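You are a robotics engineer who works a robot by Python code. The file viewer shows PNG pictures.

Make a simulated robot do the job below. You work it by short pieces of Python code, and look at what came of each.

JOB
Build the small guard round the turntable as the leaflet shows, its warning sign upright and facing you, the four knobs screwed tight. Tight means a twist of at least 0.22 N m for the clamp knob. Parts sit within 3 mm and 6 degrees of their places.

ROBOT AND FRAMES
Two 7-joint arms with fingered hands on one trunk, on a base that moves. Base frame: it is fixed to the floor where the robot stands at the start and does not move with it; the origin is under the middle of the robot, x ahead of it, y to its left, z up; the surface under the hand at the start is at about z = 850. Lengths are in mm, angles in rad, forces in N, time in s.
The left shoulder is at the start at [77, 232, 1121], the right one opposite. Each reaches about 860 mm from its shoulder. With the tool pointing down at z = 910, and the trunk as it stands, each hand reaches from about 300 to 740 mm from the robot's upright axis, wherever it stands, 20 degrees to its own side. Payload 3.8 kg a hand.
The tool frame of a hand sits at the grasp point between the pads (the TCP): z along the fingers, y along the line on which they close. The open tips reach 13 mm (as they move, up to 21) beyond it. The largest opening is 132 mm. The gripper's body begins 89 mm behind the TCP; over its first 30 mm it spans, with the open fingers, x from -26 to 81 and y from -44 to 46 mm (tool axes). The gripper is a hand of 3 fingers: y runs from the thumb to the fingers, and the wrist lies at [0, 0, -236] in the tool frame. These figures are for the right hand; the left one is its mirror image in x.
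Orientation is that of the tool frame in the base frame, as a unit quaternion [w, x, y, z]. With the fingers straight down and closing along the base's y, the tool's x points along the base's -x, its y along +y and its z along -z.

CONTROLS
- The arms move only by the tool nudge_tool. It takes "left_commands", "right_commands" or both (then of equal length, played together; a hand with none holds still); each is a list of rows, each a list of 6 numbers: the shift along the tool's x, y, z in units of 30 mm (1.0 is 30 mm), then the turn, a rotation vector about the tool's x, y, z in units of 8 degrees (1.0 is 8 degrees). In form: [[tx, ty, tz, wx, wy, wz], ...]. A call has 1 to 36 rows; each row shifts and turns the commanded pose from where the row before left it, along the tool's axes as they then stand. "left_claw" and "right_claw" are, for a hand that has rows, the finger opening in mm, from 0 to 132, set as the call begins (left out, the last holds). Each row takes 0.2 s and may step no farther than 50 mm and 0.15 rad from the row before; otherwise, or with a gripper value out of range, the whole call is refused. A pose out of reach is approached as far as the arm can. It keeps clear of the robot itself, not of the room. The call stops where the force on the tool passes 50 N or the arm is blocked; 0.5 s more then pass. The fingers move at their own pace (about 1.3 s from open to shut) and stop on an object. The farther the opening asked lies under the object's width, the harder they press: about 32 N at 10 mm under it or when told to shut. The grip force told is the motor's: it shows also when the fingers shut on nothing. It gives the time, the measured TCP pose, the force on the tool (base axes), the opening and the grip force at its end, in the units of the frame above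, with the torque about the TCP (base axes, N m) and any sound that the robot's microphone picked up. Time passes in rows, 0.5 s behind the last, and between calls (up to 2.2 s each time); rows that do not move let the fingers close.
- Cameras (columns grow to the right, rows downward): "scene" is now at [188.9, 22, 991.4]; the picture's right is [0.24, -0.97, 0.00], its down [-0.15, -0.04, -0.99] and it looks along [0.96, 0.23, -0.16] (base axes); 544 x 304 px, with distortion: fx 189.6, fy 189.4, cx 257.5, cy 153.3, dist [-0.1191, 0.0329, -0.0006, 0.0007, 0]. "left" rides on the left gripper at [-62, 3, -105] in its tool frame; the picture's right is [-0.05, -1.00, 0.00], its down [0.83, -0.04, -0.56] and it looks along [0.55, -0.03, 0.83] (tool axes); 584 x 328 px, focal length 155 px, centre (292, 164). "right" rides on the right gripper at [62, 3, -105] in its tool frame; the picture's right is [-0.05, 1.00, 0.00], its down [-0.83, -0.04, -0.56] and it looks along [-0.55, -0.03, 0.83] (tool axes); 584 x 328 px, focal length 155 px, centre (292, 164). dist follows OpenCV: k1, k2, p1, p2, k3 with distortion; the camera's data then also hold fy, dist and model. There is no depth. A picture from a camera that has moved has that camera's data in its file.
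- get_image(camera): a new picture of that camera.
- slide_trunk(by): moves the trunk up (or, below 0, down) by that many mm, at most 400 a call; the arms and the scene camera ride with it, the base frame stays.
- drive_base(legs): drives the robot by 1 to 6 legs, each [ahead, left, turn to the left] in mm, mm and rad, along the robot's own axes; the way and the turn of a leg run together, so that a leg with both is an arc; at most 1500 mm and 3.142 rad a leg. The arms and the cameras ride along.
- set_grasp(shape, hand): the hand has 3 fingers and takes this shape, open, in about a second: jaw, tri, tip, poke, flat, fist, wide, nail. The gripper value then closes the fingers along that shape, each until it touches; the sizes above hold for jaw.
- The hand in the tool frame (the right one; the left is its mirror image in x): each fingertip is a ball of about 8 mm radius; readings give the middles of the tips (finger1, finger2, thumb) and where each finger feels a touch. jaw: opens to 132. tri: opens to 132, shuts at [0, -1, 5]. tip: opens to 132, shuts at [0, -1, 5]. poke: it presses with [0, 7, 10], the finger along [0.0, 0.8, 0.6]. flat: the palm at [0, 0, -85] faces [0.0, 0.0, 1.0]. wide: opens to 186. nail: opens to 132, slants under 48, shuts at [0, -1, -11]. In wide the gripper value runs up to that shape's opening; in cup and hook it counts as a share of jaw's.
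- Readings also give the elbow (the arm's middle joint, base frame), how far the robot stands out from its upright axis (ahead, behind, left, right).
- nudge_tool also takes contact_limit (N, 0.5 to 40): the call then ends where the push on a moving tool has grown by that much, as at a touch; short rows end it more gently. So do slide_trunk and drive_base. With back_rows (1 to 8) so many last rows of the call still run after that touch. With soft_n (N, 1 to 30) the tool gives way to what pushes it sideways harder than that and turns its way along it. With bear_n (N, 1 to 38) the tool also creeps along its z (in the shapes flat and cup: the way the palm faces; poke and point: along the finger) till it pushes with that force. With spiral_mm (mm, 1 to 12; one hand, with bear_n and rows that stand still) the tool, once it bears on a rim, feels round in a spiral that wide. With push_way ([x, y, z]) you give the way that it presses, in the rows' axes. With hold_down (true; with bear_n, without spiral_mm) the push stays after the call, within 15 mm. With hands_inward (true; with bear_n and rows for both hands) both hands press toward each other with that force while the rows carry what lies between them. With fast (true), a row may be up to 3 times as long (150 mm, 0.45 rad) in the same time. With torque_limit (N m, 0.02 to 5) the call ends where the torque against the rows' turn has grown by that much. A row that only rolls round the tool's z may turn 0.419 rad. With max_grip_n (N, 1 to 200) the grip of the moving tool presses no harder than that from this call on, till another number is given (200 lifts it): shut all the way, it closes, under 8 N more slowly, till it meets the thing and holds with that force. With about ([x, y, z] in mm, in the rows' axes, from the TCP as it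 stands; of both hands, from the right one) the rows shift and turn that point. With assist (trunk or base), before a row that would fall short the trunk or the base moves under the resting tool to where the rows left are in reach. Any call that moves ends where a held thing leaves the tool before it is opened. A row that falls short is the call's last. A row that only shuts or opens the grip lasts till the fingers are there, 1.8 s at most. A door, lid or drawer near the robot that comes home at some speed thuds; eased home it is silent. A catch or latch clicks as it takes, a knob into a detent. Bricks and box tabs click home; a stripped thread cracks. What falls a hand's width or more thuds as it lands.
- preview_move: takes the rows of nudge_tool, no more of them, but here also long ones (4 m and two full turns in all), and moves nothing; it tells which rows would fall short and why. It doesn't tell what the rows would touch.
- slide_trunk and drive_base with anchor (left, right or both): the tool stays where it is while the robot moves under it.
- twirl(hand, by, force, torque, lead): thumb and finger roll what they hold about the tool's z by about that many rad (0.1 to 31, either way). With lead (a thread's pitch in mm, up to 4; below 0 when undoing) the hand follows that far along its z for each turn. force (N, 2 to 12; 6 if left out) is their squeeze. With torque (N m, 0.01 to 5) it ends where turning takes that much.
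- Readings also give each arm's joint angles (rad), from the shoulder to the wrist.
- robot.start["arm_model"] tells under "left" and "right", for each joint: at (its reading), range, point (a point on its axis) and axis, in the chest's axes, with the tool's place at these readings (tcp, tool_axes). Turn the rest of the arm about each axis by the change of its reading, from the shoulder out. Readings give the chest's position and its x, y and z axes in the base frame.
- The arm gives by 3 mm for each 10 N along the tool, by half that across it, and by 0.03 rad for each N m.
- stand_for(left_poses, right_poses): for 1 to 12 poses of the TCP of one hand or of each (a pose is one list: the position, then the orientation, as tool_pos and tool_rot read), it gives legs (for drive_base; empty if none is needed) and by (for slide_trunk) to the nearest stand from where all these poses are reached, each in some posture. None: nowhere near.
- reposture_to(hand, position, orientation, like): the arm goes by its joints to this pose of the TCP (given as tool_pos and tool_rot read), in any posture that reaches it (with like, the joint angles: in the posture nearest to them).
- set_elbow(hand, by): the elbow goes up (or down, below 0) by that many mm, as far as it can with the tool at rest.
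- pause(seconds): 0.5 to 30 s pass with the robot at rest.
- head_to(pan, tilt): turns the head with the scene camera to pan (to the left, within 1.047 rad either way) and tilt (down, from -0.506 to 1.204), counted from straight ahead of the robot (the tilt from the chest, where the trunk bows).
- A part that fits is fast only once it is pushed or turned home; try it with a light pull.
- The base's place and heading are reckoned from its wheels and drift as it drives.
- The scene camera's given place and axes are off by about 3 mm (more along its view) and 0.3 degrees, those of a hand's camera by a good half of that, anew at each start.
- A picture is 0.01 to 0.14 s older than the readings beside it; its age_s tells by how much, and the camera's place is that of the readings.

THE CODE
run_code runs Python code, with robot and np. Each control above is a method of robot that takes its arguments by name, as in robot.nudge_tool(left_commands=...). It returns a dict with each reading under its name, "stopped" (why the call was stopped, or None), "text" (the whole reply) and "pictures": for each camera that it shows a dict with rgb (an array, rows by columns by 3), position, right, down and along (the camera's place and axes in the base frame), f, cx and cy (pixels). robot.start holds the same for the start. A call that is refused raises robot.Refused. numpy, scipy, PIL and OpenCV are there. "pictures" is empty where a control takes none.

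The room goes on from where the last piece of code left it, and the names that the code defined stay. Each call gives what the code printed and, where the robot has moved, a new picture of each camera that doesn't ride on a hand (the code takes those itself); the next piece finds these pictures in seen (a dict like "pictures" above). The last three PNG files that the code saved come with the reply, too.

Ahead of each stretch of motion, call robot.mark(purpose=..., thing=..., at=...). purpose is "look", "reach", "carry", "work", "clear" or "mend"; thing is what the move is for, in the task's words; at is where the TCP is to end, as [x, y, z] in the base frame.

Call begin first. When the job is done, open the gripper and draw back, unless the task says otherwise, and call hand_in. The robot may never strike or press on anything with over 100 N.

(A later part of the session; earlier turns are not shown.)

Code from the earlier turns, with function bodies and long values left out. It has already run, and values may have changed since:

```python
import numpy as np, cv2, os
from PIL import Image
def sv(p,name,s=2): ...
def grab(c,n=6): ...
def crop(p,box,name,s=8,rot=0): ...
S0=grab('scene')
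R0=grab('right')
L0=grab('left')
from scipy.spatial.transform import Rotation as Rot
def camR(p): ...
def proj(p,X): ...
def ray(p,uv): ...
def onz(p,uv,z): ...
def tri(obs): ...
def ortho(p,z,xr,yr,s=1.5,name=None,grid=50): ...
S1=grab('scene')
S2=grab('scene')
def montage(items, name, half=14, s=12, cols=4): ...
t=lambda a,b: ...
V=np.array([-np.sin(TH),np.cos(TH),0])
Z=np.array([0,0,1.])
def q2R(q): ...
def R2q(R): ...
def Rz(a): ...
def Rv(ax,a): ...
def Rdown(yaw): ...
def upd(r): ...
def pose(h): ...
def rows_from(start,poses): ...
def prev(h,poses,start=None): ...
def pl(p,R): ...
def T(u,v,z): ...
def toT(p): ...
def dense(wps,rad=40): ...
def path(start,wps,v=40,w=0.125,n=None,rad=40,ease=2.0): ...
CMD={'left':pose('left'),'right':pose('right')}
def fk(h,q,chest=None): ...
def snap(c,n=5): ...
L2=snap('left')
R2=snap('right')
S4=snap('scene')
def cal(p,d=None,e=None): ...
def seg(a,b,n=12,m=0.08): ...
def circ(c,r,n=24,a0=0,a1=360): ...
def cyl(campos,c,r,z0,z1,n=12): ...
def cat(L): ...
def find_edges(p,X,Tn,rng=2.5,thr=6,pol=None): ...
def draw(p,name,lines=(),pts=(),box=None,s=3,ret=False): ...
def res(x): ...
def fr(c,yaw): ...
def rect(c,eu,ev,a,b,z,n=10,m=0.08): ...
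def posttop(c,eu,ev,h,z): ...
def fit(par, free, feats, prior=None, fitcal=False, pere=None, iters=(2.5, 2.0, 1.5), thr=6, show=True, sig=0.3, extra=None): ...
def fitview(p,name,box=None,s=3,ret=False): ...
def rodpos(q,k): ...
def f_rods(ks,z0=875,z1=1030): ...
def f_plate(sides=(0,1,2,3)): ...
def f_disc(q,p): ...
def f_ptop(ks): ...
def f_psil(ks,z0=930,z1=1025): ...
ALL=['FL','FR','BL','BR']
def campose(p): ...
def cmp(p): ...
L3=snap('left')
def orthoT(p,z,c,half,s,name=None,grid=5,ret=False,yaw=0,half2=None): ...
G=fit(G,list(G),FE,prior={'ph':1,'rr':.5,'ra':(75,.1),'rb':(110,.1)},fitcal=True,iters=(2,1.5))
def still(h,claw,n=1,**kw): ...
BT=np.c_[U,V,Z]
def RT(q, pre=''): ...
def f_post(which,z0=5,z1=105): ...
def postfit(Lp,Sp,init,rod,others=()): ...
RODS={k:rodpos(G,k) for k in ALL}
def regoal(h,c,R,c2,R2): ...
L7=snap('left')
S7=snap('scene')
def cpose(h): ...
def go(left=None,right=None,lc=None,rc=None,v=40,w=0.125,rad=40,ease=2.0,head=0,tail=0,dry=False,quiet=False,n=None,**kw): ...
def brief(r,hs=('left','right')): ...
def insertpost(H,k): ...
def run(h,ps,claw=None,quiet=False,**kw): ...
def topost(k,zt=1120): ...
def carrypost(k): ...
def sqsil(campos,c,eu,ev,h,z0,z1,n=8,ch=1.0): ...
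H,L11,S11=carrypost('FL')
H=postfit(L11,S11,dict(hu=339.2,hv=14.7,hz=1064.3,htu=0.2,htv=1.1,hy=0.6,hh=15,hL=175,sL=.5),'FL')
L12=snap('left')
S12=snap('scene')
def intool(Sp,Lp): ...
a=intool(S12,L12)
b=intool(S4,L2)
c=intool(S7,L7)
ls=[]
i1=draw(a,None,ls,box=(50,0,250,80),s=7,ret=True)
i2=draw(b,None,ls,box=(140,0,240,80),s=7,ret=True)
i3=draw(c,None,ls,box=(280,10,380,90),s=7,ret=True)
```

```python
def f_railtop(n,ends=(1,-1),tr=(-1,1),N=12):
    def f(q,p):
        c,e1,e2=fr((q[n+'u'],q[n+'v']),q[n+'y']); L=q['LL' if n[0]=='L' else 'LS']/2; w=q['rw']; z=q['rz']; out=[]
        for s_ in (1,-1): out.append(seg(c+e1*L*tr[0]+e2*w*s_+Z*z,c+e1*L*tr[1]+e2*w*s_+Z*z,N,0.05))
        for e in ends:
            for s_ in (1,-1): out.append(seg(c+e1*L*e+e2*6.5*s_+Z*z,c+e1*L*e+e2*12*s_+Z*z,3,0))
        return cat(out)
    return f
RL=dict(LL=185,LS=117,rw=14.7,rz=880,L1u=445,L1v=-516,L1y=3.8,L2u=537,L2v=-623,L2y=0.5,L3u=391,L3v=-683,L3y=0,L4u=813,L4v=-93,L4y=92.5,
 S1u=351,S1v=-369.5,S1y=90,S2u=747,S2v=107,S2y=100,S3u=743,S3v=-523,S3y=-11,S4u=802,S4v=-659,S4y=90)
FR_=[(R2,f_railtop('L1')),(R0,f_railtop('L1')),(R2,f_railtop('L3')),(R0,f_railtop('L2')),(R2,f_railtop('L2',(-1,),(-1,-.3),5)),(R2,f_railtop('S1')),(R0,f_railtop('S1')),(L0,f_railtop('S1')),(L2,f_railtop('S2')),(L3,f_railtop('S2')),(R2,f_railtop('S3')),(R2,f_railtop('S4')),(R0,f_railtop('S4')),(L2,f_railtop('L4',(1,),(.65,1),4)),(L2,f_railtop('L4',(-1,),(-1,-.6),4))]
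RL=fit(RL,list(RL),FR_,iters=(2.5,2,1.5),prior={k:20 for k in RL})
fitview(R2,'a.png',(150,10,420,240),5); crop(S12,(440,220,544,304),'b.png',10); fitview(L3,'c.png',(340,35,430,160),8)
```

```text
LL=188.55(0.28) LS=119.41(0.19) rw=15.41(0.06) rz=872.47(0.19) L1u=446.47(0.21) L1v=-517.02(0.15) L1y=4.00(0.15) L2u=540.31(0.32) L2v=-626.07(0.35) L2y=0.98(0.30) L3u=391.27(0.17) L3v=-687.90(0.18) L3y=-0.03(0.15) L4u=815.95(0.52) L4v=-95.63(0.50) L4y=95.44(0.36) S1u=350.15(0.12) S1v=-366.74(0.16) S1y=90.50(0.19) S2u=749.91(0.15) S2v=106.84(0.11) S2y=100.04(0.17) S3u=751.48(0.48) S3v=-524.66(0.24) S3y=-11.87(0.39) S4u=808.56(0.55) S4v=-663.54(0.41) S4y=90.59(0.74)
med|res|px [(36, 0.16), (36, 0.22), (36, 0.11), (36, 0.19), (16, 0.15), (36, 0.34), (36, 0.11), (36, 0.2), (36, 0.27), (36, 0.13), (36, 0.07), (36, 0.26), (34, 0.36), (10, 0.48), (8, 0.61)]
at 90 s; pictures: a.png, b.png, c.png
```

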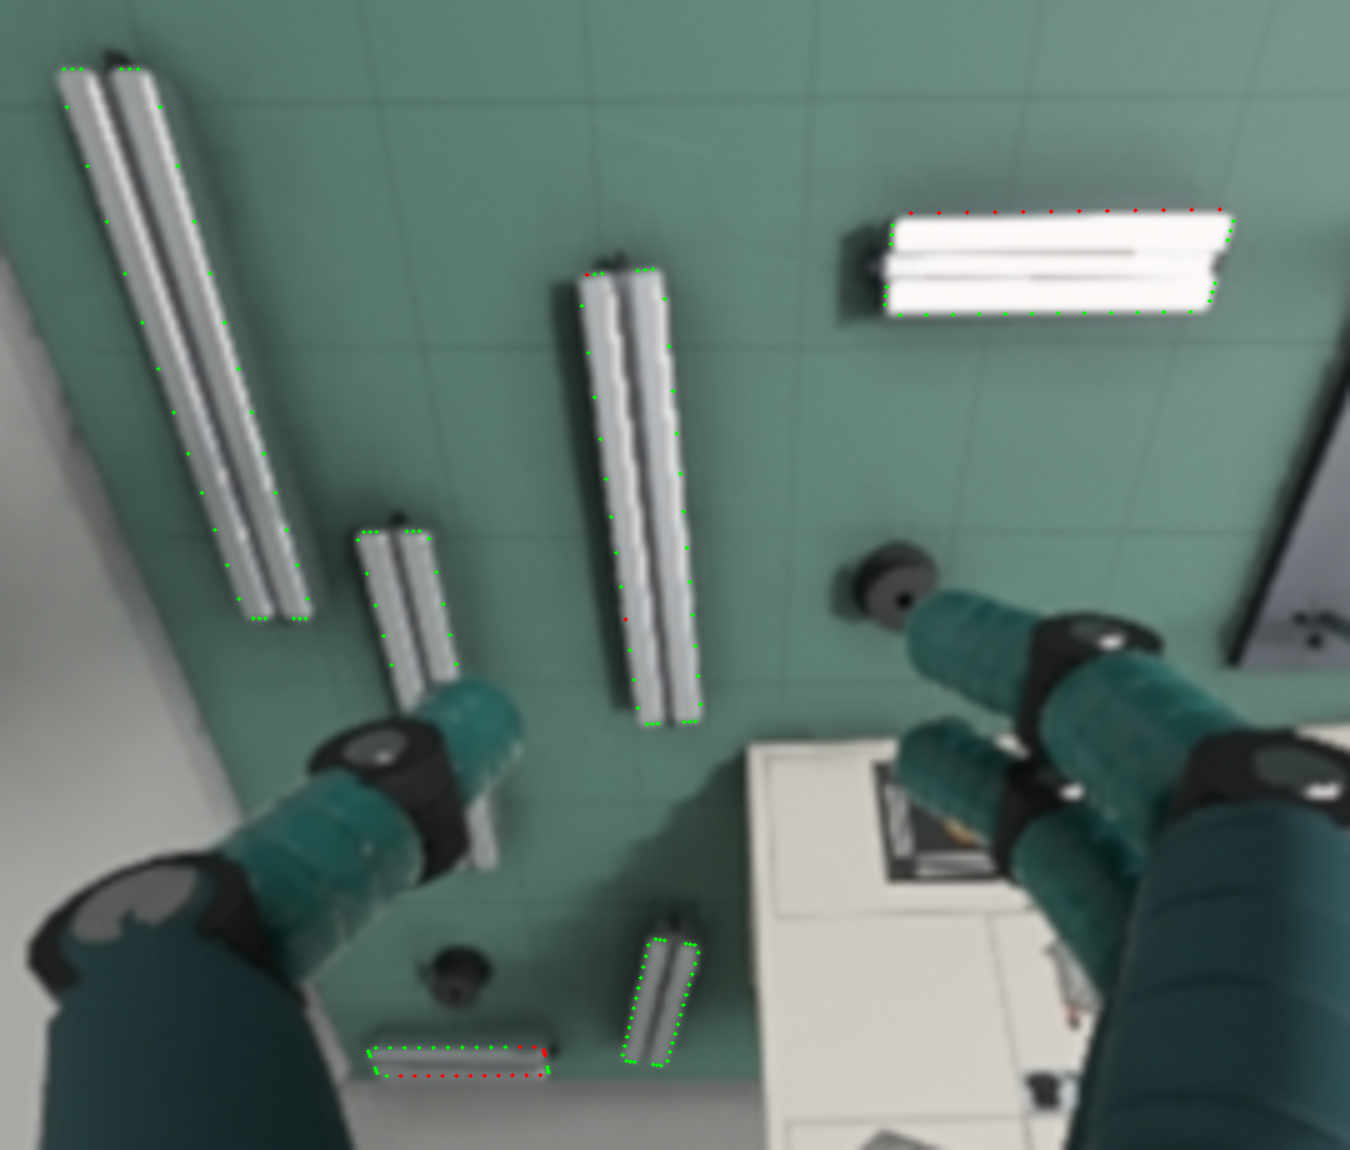

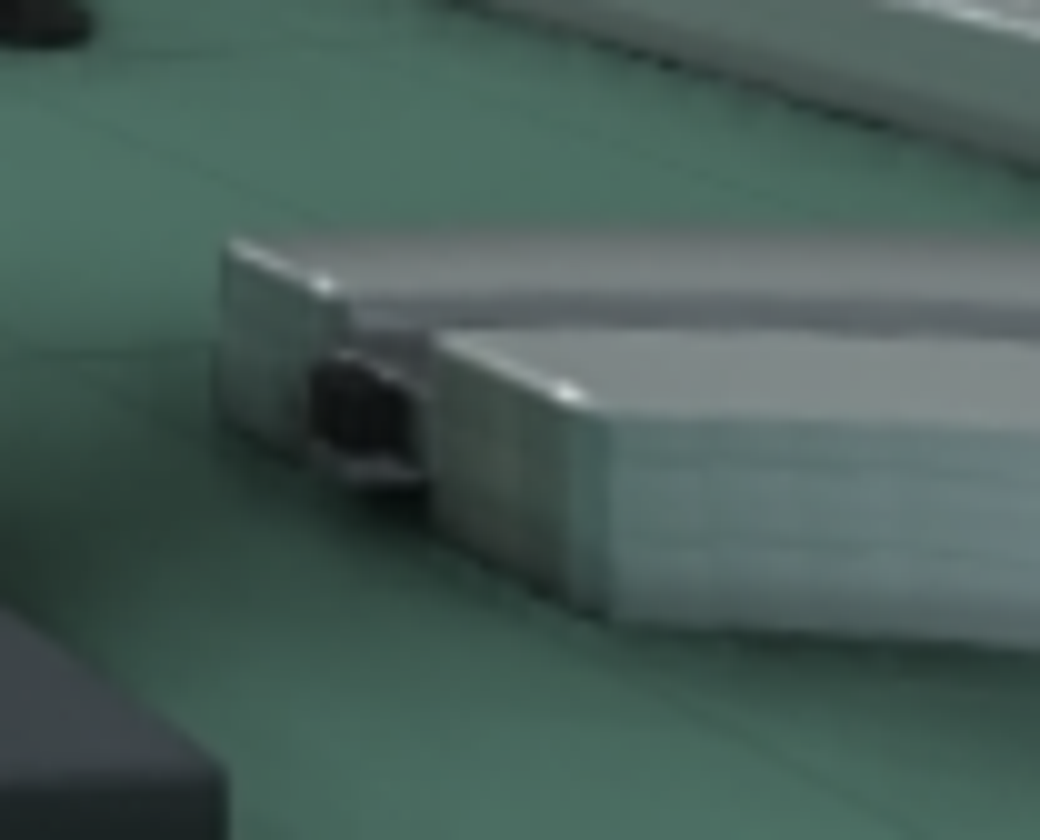

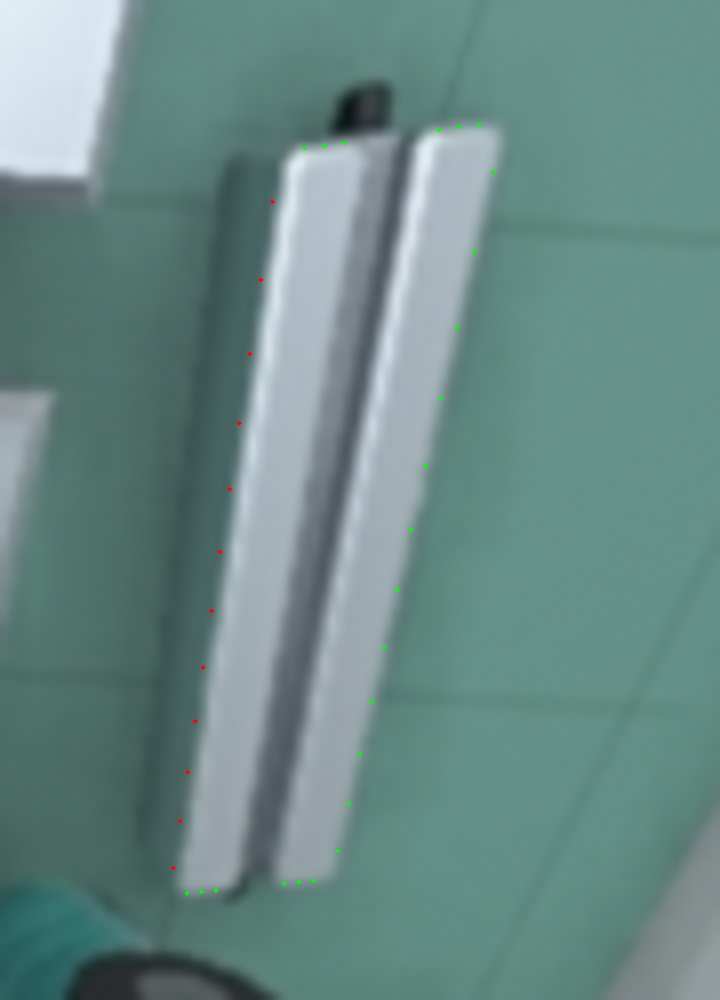

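```python
def zat(p,uv,xy):
    p=cal(p); d=ray(p,uv); t_=(np.array(xy[:2])-p['position'][:2])@d[:2]/(d[:2]@d[:2]); X=p['position']+t_*d; return toT(X).round(1)
c=T(335.4,-307.6,0)
print('rail top',zat(S12,(440+59.5,220+40.8),c),'bottom',zat(S12,(440+60,220+62),c))
c=T(350.2,-304,0); print('tongue',zat(S12,(440+36,220+36),c),zat(S12,(440+36,220+45.5),c))
c=T(311,45,0); print('plate',zat(S0,t(364,874),c),zat(S0,t(366,908),c),zat(S2,t(829,815),c),zat(S2,t(828,838),c))
# wall corner and table edge
print('wall corner',toT(tri([(cal(S1),t(664,300)),(cal(R0),(150+(1350-478)/9,130+(1170-80)/9))])[0]))
for p,uv in ((S1,t(664,200)),(S0,t(1222,100)),(R0,t(724,835)),(R0,t(738,760))):
    pc=cal(p); d=ray(pc,uv); print(toT(pc['position']).round(1),toT(d).round(4))
for uv in (t(378,0),t(590,520),t(660,675)): print('table edge',toT(onz(cal(R2),uv,850)).round())
for uv in (t(1302,0),t(1130,470),t(1020,720)): print('table back edge',toT(onz(cal(L2),uv,850)).round())
crop(R2,(110,0,240,240),'a.png',5)
```

```text
rail top [ 335.3 -307.7  874.2] bottom [ 335.2 -307.7  852. ]
tongue [ 349.5 -304.5  868.9] [ 349.3 -304.6  857.9]
plate [310.5  45.7 860.2] [309.9  46.5 849.8] [310.8  45.8 858.4] [310.7  45.8 849.7]
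wall corner [ 593.68893373 -522.11993757 1062.030311  ]
[ 145.7 -105.8  990. ] [ 0.7136 -0.6446  0.2742]
[179.6 -47.2 990.3] [ 0.6479 -0.6729  0.357 ]
[ 220.3 -221.4 1298.4] [ 0.7245 -0.6035 -0.3329]
[ 220.3 -221.4 1298.4] [ 0.6885 -0.5814 -0.4336]
table edge [ 264. -760.  850.]
table edge [ 615. -765.  850.]
table edge [ 855. -760.  850.]
table back edge [861. 247. 850.]
table back edge [874. -57. 850.]
table back edge [ 864. -467.  850.]
at 90 s; pictures: a.png
```

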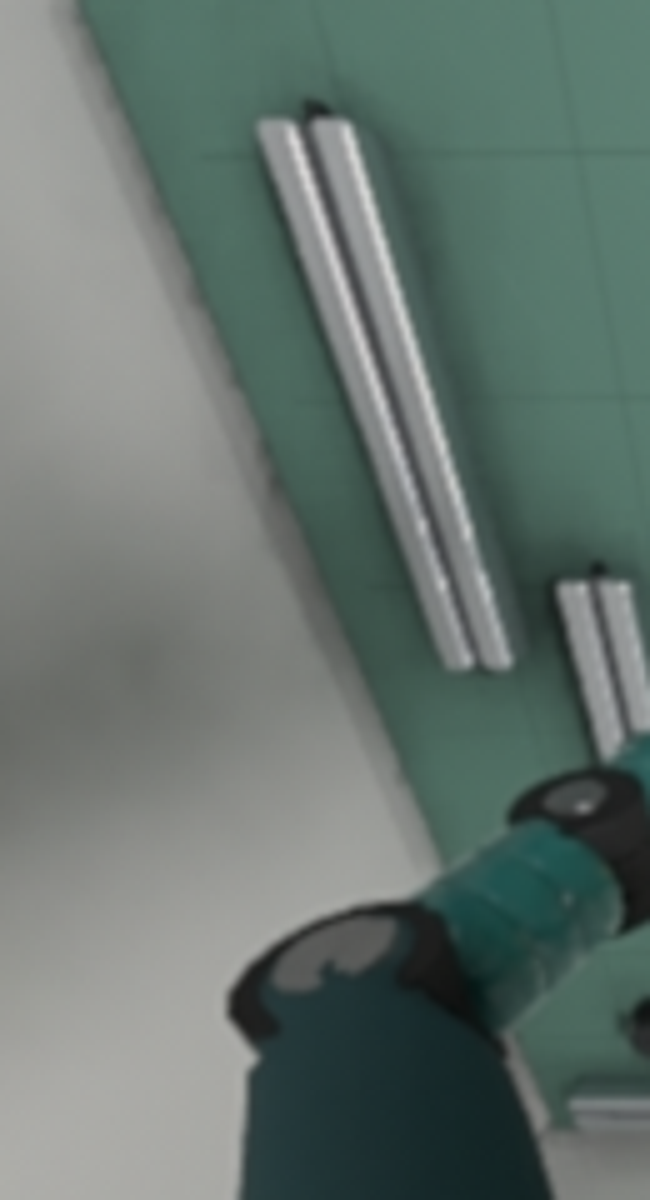

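```python
def railgrasp(h,n,yawT,tilt=0,d=12,zb=863.0,q=None):
    # yawT: wanted hand yaw (approx, base deg); tilt: wrist leans to tool +y; zb: height of the middle of the finger balls
    q=q or RL; y=21.2+q[n+'y']; y+=180*np.round((yawT-y)/180); R0_=Rdown(y)
    cd=R0_[:,0]*(1 if h=='right' else -1)
    R=R0_@Rv([1,0,0],tilt)
    assert tilt==0 or np.sign(-R[:,2]@R0_[:,1])==np.sign(tilt)
    return T(q[n+'u'],q[n+'v'],zb)-cd*d-R[:,2]*4.3+R[:,1]*0.3,R
gR=railgrasp('right','L1',25); gL=railgrasp('left','S2',121,tilt=10,d=13,zb=864.5)
p,R=CMD['left']
wl=[(p+Z*(1110-p[2]),R,45),(T(560,90,1100),R,60),(gL[0]-gL[1][:,2]*110,gL[1])]
wr=[(gR[0]+Z*45,gR[1])]
assert go(left=wl,right=wr,dry=True); print(prev('left',[(gL[0]-gL[1][:,2]*110,gL[1]),gL])['text'])
robot.mark(purpose="reach",thing="lower rails",at=gR[0].tolist())
r=go(left=wl,right=wr,lc=50,rc=52,head=1)
R3=snap('right'); L13=snap('left'); S13=snap('scene')
RL=fit(RL,['L1u','L1v','L1y'],[(R3,f_railtop('L1',(1,),(-.5,1)))],iters=(3,2,1.5),prior={'L1u':1}); fitview(R3,'a.png',s=2); sv(L13,'b.png',2); sv(S13,'c.png',3)
```

```text
16 rows: every row is in reach
every row is in reach
left fingertips at the last pose, as now bent (base frame): [[648.0, 362.0, 860.0], [660.0, 341.0, 860.0], [682.0, 369.0, 868.0]]
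 left at [731.8  90.  975.3]  (goal-at [0.6 0.6 1.7], rot [-0.02 -0.04 -0.1 ])
 right at [ 457.1 -516.1  913.2]  (goal-at [ 1.3  0.2 -0.9], rot [ 0.11 -0.28  0.19])
  t=95.4 left F=[ 0.5 -0.2 -0.9] M=[-0.03  0.01 -0.03] w=50.3 g=0.0 q=[2.1, 1.18, -1.6, 1.15, -1.41, 1.47, 0.96] elb=[ 461.  271. 1200.] right F=[-0.2  0.2  0.3] M=[ 0.    0.   -0.01] w=52.4 g=0.0 q=[1.95, 1.16, -1.5, 1.22, 1.78, -1.5, -1.54] elb=[ 161. -516. 1163.]
L1u=446.55(0.23) L1v=-517.60(0.11) L1y=3.57(0.14)
med|res|px [(30, 0.18)]
at 95 s; pictures: scene, a.png, b.png, c.png
```

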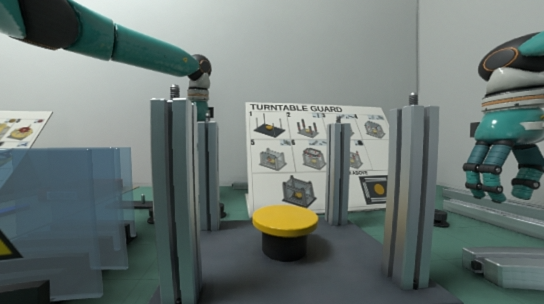

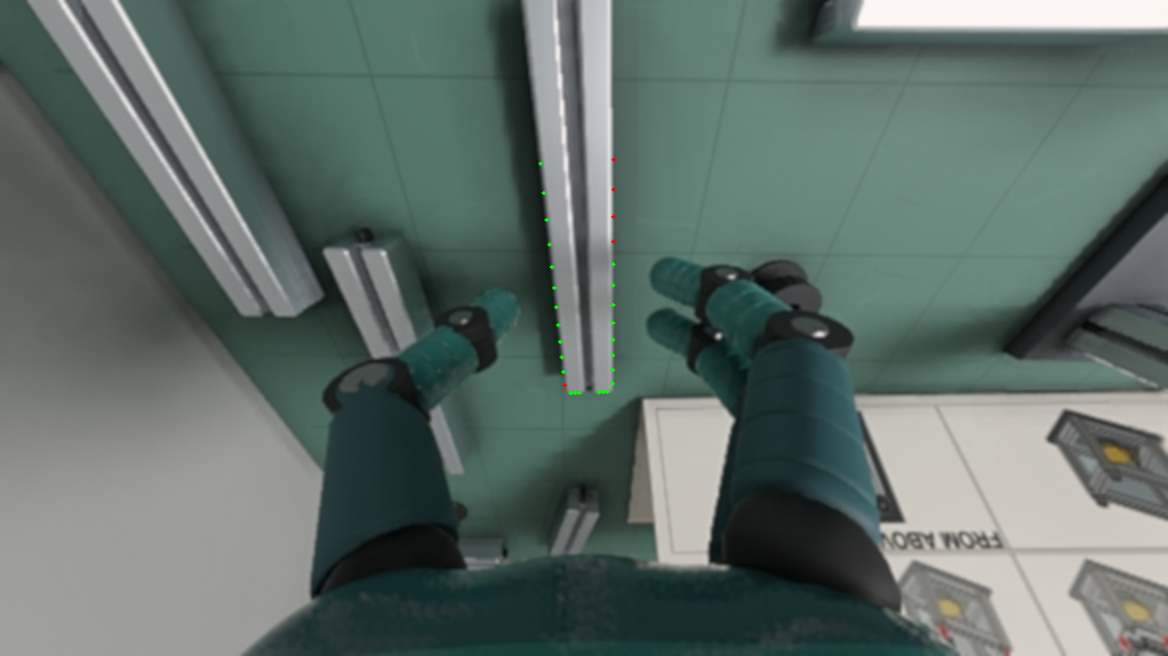

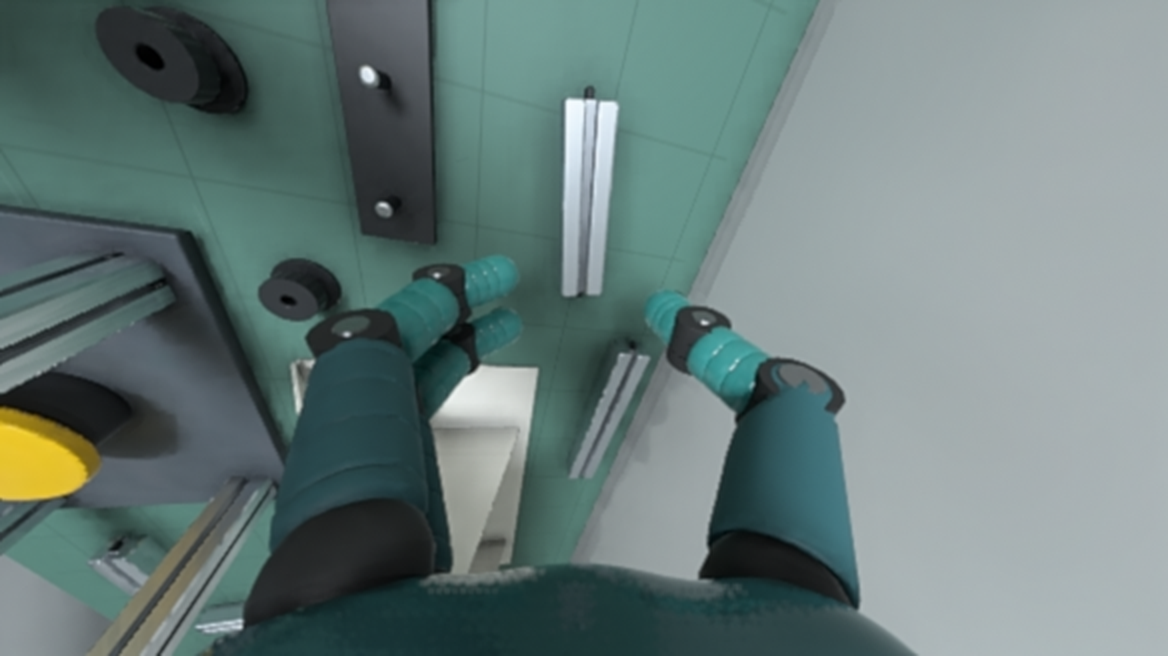

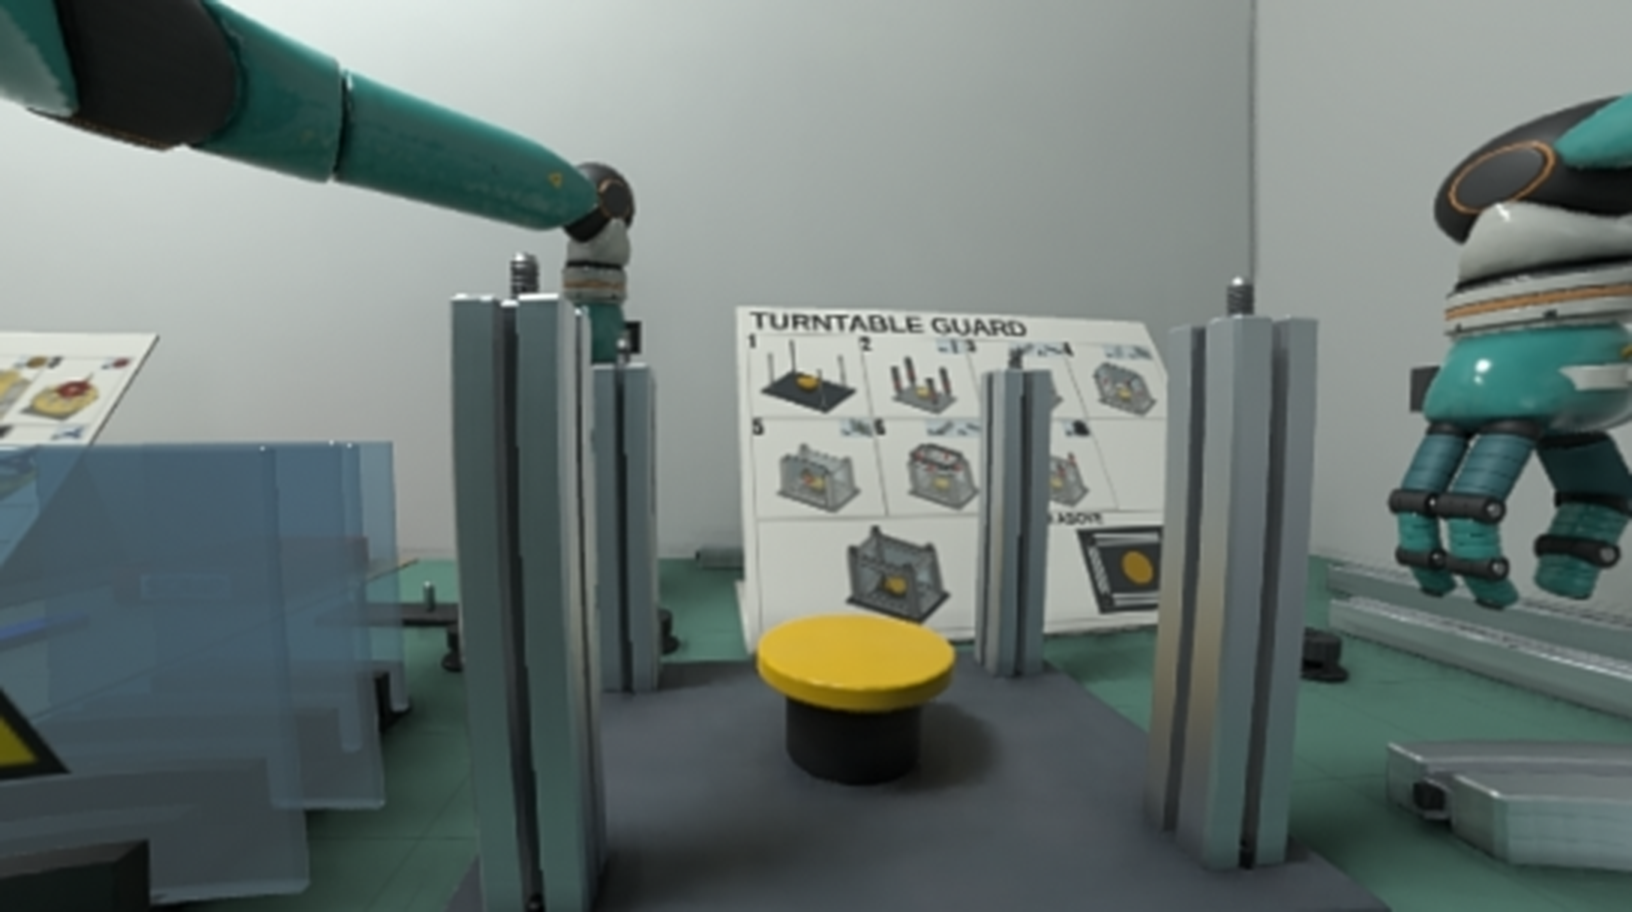

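```python
def f_gpost(k,which,z0=890,z1=1030):
    def f(q,p):
        c,eu,ev=fr((q[k+'u'],q[k+'v']),q[k+'y']); L=[]
        if 'sil' in which: L+=sqsil(p['position'],c,eu,ev,14.7,z0,z1,10)
        if 'top' in which: L+=posttop(c,eu,ev,14.75,q[k+'z']-0.4)
        if 'rim' in which:
            for s_ in posttop(c,eu,ev,14.6,q[k+'z']-0.2):
                m=s_[0].mean(0); d=m-c; nr=eu*np.sign(d@eu) if abs(d@eu)>abs(d@ev) else ev*np.sign(d@ev)
                if (p['position']-m)@nr>30: L.append(s_)
        return cat(L)
    return f
PO={}
for k in ALL: PO[k+'u'],PO[k+'v']=toT(RODS[k])[:2]; PO[k+'y']=0.33; PO[k+'z']=1037
q=fit(PO,[k+'z' for k in ALL],[(S13,f_gpost(k,('rim',))) for k in ALL],iters=(2,1.5))
gR=railgrasp('right','L1',25)
robot.mark(purpose="reach",thing="lower back rail",at=gR[0].tolist())
r=go(right=[gR],v=12,ease=1.5)
r=still('right',12)
R4=snap('right'); sv(R4,'a.png',2)
```

```text
FLz=1037.19(0.09) FRz=1036.92(0.16) BLz=1035.36(0.22) BRz=1036.63(0.18)
med|res|px [(12, 0.18), (12, 0.61), (12, 0.21), (12, 0.05)]
 right at [ 458.6 -518.3  866.7]  (goal-at [-0.1  1.7  0.6], rot [ 0.09 -0.23 -0.22])
  t=96.9 right F=[ 0.4  0.  -0.5] M=[0.03 0.03 0.01] w=52.4 g=0.1 q=[1.87, 1.14, -1.49, 1.22, 1.75, -1.43, -1.53] elb=[ 162. -519. 1139.]
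  t=98.1 right F=[-0.8  1.   0. ] M=[-0.03 -0.01  0.01] w=28.1 g=31.9 q=[1.87, 1.14, -1.49, 1.22, 1.75, -1.43, -1.53] elb=[ 162. -519. 1139.]
    > left_mean force: [0.13, -0.09, -0.12]
    > right_mean force: [0.08, 0.22, 0.02]
    > right_touch: [[12.2, 15.6, 3.9], [-11.7, 16.4, 4.0], [0.4, -13.6, 2.7]]
   tips [[11.7, 21.4, 3.9], [-11.8, 21.3, 4.1], [-0.3, -20.4, 3.4]]
at 98 s; pictures: scene, a.png
```

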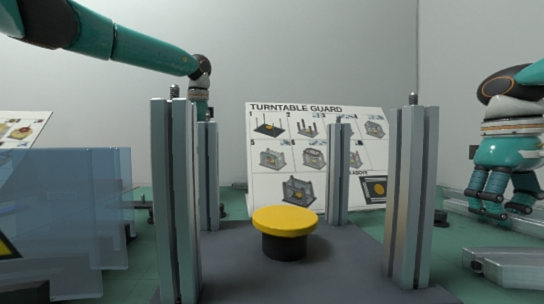

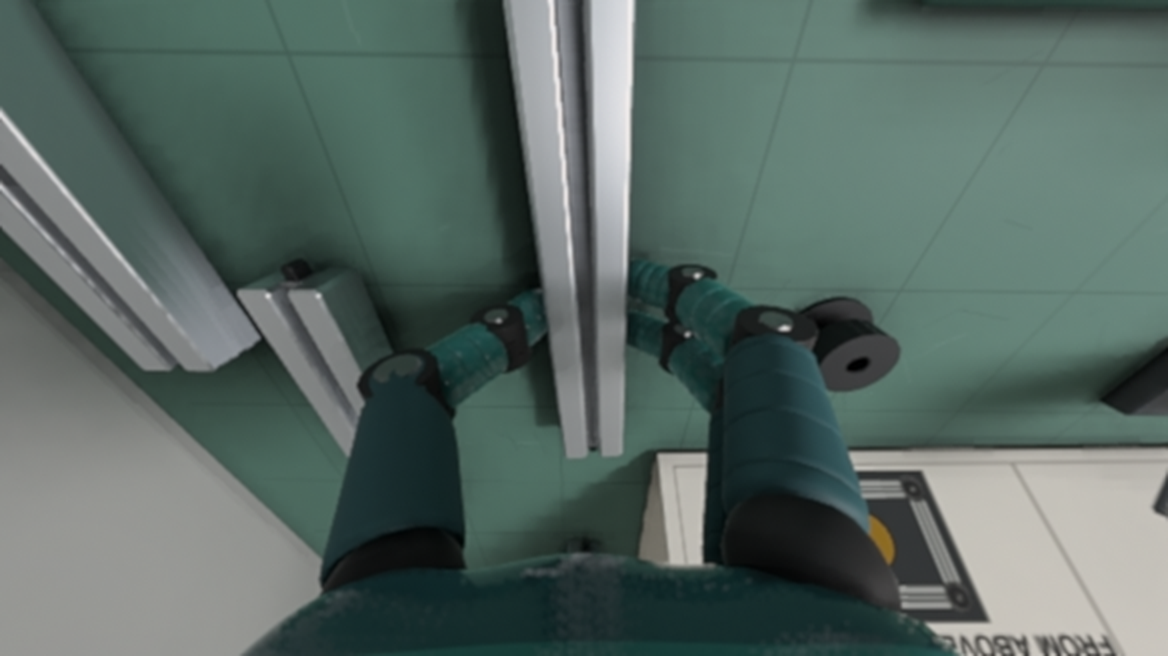

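```python
SIDE={'B':('BL','BR'),'F':('FL','FR'),'L':('FL','BL'),'R':('FR','BR')}
def sidec(s): return (RODS[SIDE[s][0]]+RODS[SIDE[s][1]])/2
def sideR(s,yT):  # part frame (e1,e2,z) at side s, nearest to table yaw yT
    y=G['yaw']+(90 if s in 'BF' else 0); y+=180*np.round((yT-y)/180); return BT@Rz(y)
def railpose(n,q=None): q=q or RL; return T(q[n+'u'],q[n+'v'],851.5),BT@Rz(q[n+'y'])   # centre of the underside
c,Rr=railpose('L1'); c=c-V*1.0
Rt=sideR('B',-90); hov=regoal('right',c,Rr,sidec('B')+Z*1044,Rt)
p,R=CMD['right']
wp=[(p+Z*(1100-p[2]),Rz(-25)@R,90),(hov[0]+Z*40-V*30,hov[1],30),hov]
assert go(right=wp,dry=True)
robot.mark(purpose="carry",thing="lower back rail",at=hov[0].tolist())
wp=[(p+Z*30,R,20)]+wp
r=go(right=wp,ease=2.5)
R5=snap('right'); S14=snap('scene'); sv(R5,'a.png',2); crop(S14,(170,40,400,160),'b.png',6)
HELD=(sidec('B')+Z*1044+CMD['right'][0]-hov[0],Rt)
```

```text
19 rows: every row is in reach
 right at [ 489.5 -103.6 1057.6]  (goal-at [-1.1 -1.3  1.6], rot [ 0.11 -0.21  0.17])
  t=102.8 right F=[ 0.7 -0.3 -2. ] M=[0.   0.03 0.  ] w=27.6 g=32.2 q=[2.48, 0.48, -1.55, 1.17, 2.1, -1.61, 0.82] elb=[ 268. -306. 1271.]
    > right_touch: [[12.5, 16.4, 5.1], [-11.7, 15.9, 3.6], [-0.3, -13.9, 3.1]]
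at 103 s; pictures: scene, a.png, b.png
```

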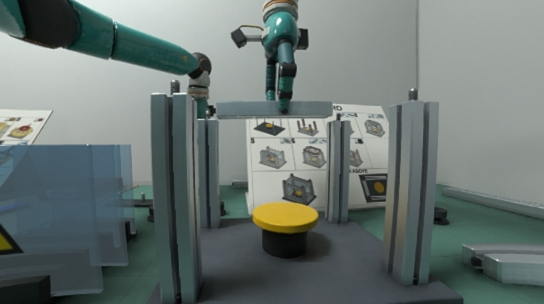

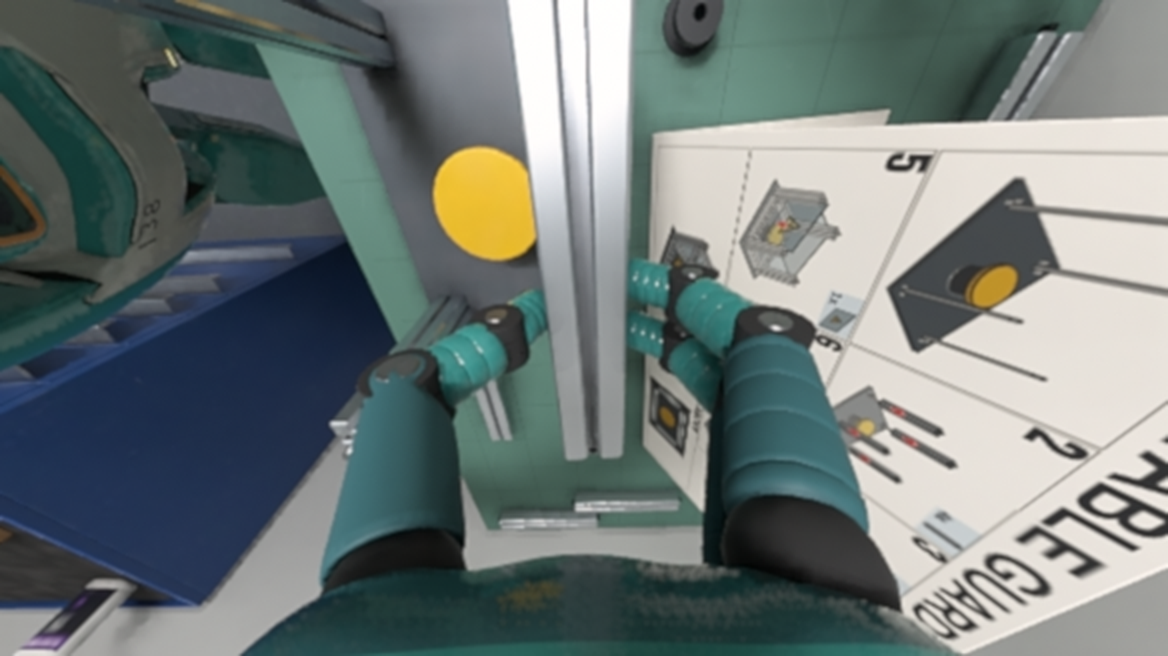

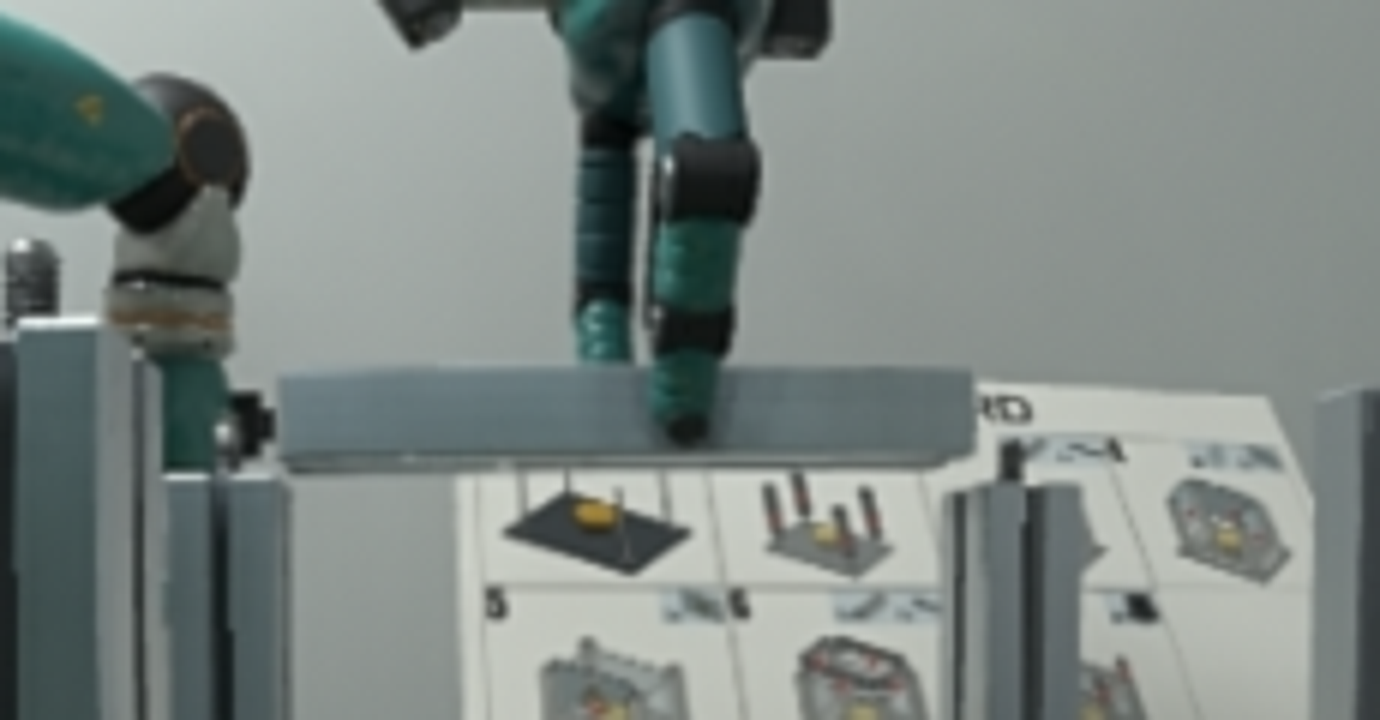

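```python
def boxsil(cam,hs,ch=1.0,N=14,skip=None):
    # box centred at origin, half sizes hs; silhouette edges incl. chamfer; cam in box frame
    L=[]
    for a in range(3):
        b,c_=[i for i in range(3) if i!=a]
        for sb in (1,-1):
            for sc in (1,-1):
                vb=cam[b]*sb>hs[b]; vc=cam[c_]*sc>hs[c_]
                if vb==vc: continue
                p0=np.zeros(3); p0[b]=sb*hs[b]; p0[c_]=sc*hs[c_]
                d=cam-p0; nb=d[b]*sb; nc=d[c_]*sc
                chv=(nb+nc)>0   # chamfer faces the camera
                if (vb and chv) or (vc and not chv): p0[b]-=sb*ch
                else: p0[c_]-=sc*ch
                e=np.zeros(3); e[a]=hs[a]-1.5
                if hs[a]>40: L.append(seg(p0-e,p0+e,N,0.01))
                elif a==1 and hs[1]>10:
                    for s_ in (1,-1): L.append(seg(p0+s_*e*0.48,p0+s_*e*0.92,3,0))
                else: L.append(seg(p0-e,p0+e,5,0.1))
    return L
def f_hrail(excl=None):
    def f(q,p):
        R=RT(q,'h'); c=T(q['hu'],q['hv'],q['hz'])+R[:,2]*11; cam=R.T@(p['position']-c)
        X,Tn=cat(boxsil(cam0[id(f)] if id(f) in cam0 else cam0.setdefault(id(f),cam),np.array([q['hL']/2,q['hw'],q['hh']])))
        return X@R.T+c,Tn@R.T
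    KEEP.append(f); return f
cam0={};KEEP=[]
def pose2q(c,R):
    M=BT.T@R; z=M[:,2]; tu,tv=np.degrees(np.arcsin(z[0])),np.degrees(np.arcsin(z[1]))
    M2=Rot.from_rotvec(np.radians([-tv,tu,0])).as_matrix().T@M; b=toT(c)
    return dict(hu=b[0],hv=b[1],hz=b[2],htu=tu,htv=tv,hy=np.degrees(np.arctan2(M2[1,0],M2[0,0])))
HP=['hu','hv','hz','htu','htv','hy']
def railfit(pics,held,L,view=True,iters=(3,2,1.5),pr=None):
    q=pose2q(*held); q.update(hL=L,hw=15,hh=11)
    q=fit(q,HP+['hL','hw','hh'],[(p,f_hrail()) for p in pics],prior=dict({'hL':.3,'hw':.2,'hh':.2,'htu':3,'htv':3,'hu':5,'hv':5,'hz':5},**(pr or {})),iters=iters,thr=4)
    if view:
        for p,nm in zip(pics,'abc'):
            X,_=fit.last[0][pics.index(p)][1](q,cal(p)); uv=proj(cal(p),X); H_,W_=p['rgb'].shape[:2]
            b=[max(uv[:,0].min()-25,0),max(uv[:,1].min()-20,0),min(uv[:,0].max()+25,W_),min(uv[:,1].max()+25,H_)]
            fitview(p,nm+'.png',b,min(1100/(b[2]-b[0]),700/(b[3]-b[1])))
    return q
H=railfit([R5,S14],HELD,189)
q=fit(PO,['BLv','BRv'],[(S13,f_gpost(k,('sil',),960,1033)) for k in ('BL','BR')],iters=(1.5,1.5))
print(toT(sidec('B')),{k:toT(RODS[k]).round(1) for k in ('BL','BR')})
```

```text
hu=489.51(0.20) hv=-92.18(0.16) hz=1042.55(0.11) htu=1.83(0.56) htv=1.36(0.09) hy=-89.31(0.08) hL=189.09(0.23) hw=14.60(0.06) hh=11.48(0.11)
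med|res|px [(29, 0.2), (49, 0.18)]
BLv=17.01(0.17) BRv=-202.14(0.17)
med|res|px [(20, 0.25), (19, 0.21)]
[488.74747354 -92.82430044   0.        ] {'BL': array([488.1,  17.2,   0. ]), 'BR': array([ 489.4, -202.8,    0. ])}
at 103 s; pictures: a.png, b.png
```

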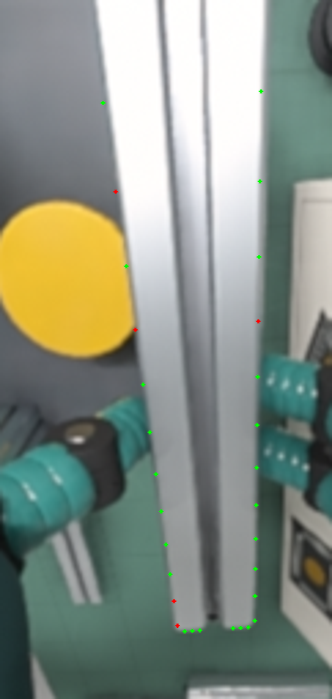

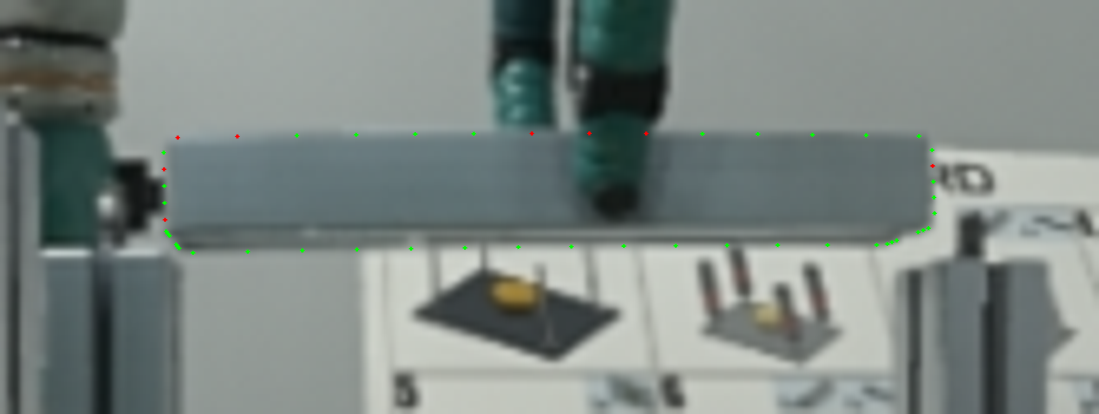

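```python
def slide(h,H,side,z1,zend,what,lim=7,off=np.zeros(3),n=31):
    c=T(H['hu'],H['hv'],H['hz']); Rh=RT(H,'h'); Rt=sideR(side,H['hy'])
    g1=regoal(h,c,Rh,sidec(side)+off+Z*z1,Rt); g2=(g1[0]-Z*(z1-zend),g1[1])
    robot.mark(purpose="carry",thing=what,at=(g2[0]+Z*4).tolist())
    pa=path(CMD[h],[g1],ease=.5,n=3); pb=path(g1,[g2],n=n,ease=1.5)
    r=run(h,pa+pb,contact_limit=lim)
    print('underside z ~',round(z1-(g1[0][2]-CMD[h][0][2]),1)); return r
H['hu']+=11*np.radians(H['htu']-1.0); H['htu']=1.0
r=slide('right',H,'B',1039.5,857,'lower back rail',off=V*0.2)
R6=snap('right'); S15=snap('scene'); sv(R6,'a.png',2); crop(S15,(170,80,400,250),'b.png',5)
```

```text
right at [ 489.5 -104.9  903.4]  (goal-at [ -1.2   0.5 -31.6], rot [ 0.16 -0.31 -0.28])
  t=110.4 right F=[ 3.7 -0.8  0.1] M=[-0.    0.04 -0.01] w=26.7 g=32.2 q=[2.27, 0.48, -1.65, 1.39, 1.93, -1.31, 0.93] elb=[ 292. -329. 1197.]
    > right_touch: [[12.6, 14.7, 4.4], [-12.2, 15.6, 4.0], [0.1, -16.0, 3.4]]
    > stopped in row 31 (right hand): the force on the tool changed by as much as was asked; the commanded pose now lies on the row's line, as far along as the tool got
underside z ~ 888.6
at 110 s; pictures: scene, a.png, b.png
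```

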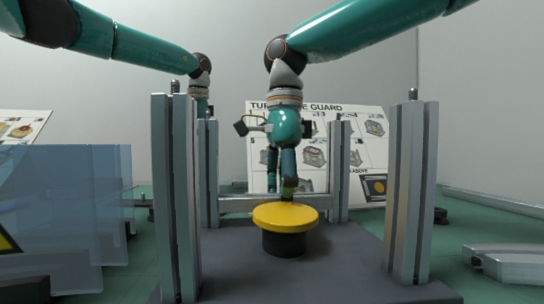

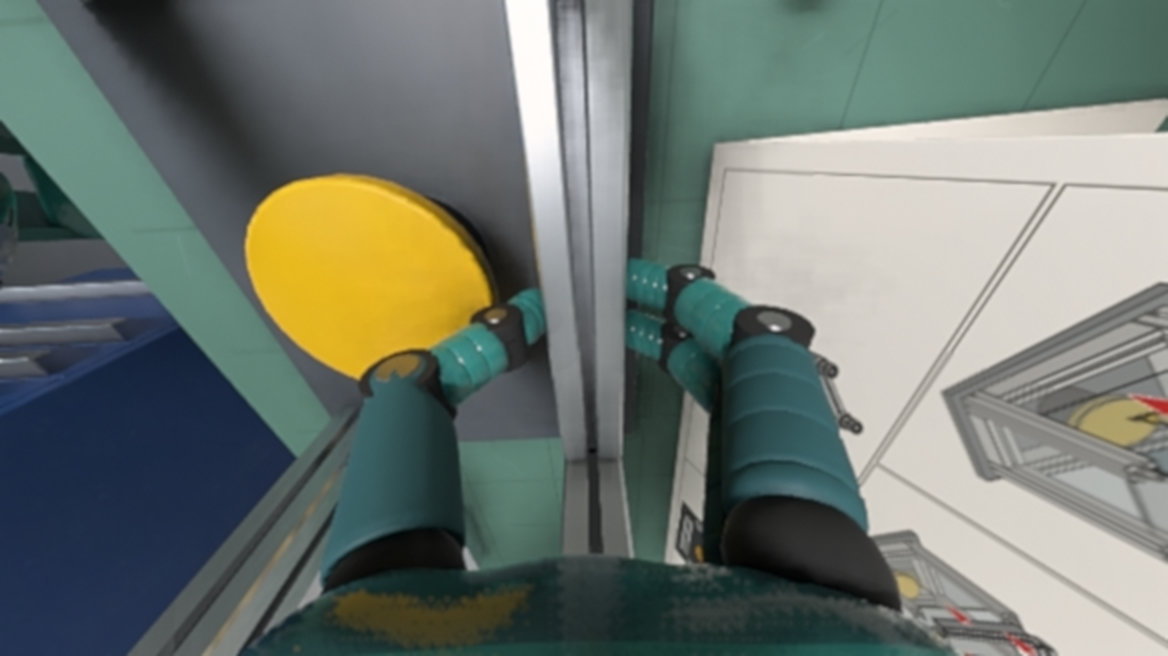

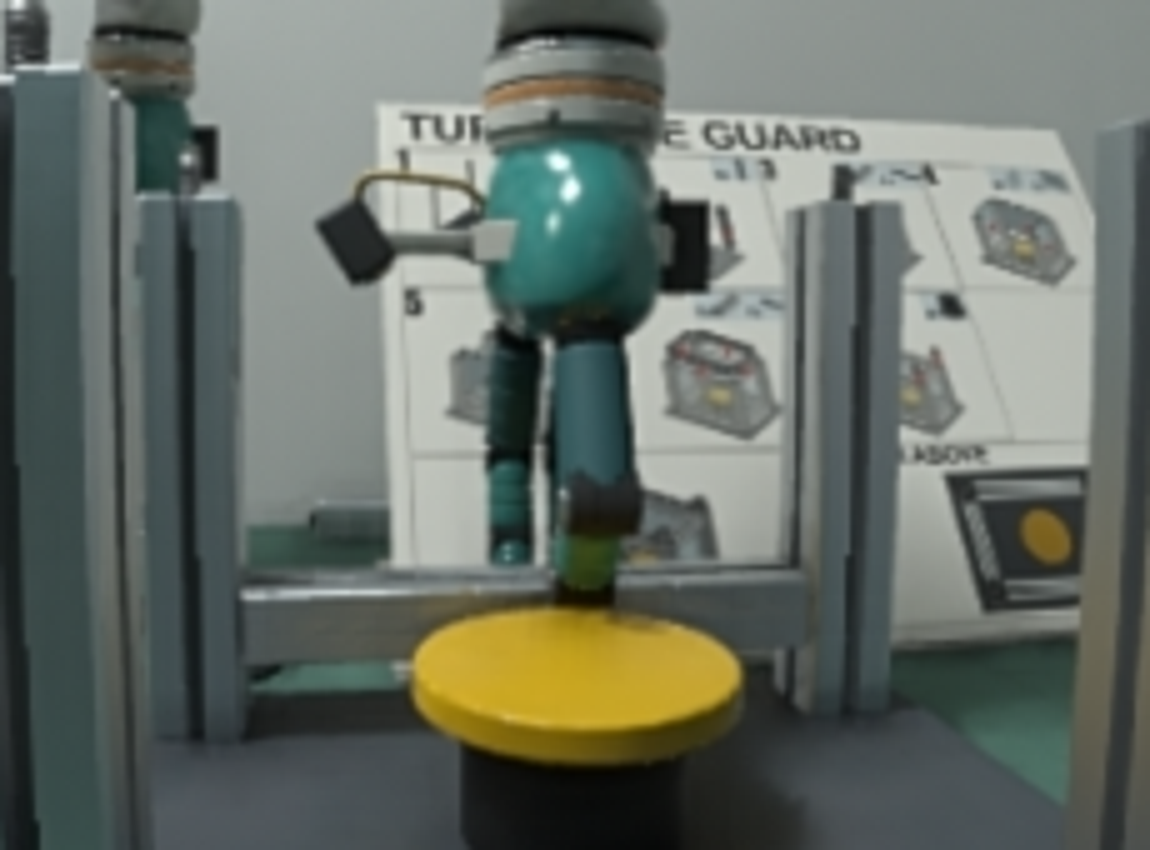

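```python
p,R=CMD['right']
robot.mark(purpose="clear",thing="lower back rail",at=(p+Z*30).tolist())
r=go(right=[(p+Z*30,R)],rc=35,v=10,ease=1)
R7=snap('right'); S16=snap('scene'); sv(R7,'a.png',2); crop(S16,(170,80,400,250),'b.png',5)
H=railfit([R7,S16],(sidec('B')+Z*861.5,sideR('B',-90)),189,view=False)
```

```text
right at [ 487.7 -103.2  932.9]  (goal-at [ 1.7 -1.7  0.5], rot [ 0.17 -0.18 -0.3 ])
  t=111.8 right F=[-0.1 -0.1  0.3] M=[-0.01  0.   -0.02] w=35.6 g=0.1 q=[2.3, 0.5, -1.61, 1.39, 1.96, -1.36, 0.93] elb=[ 288. -327. 1213.]
hu=489.67(0.33) hv=-92.84(0.15) hz=861.36(0.16) htu=1.39(0.96) htv=0.41(0.15) hy=-89.88(0.09) hL=188.96(0.23) hw=15.35(0.07) hh=10.83(0.14)
med|res|px [(32, 0.12), (41, 0.3)]
at 112 s; pictures: scene, a.png, b.png
```

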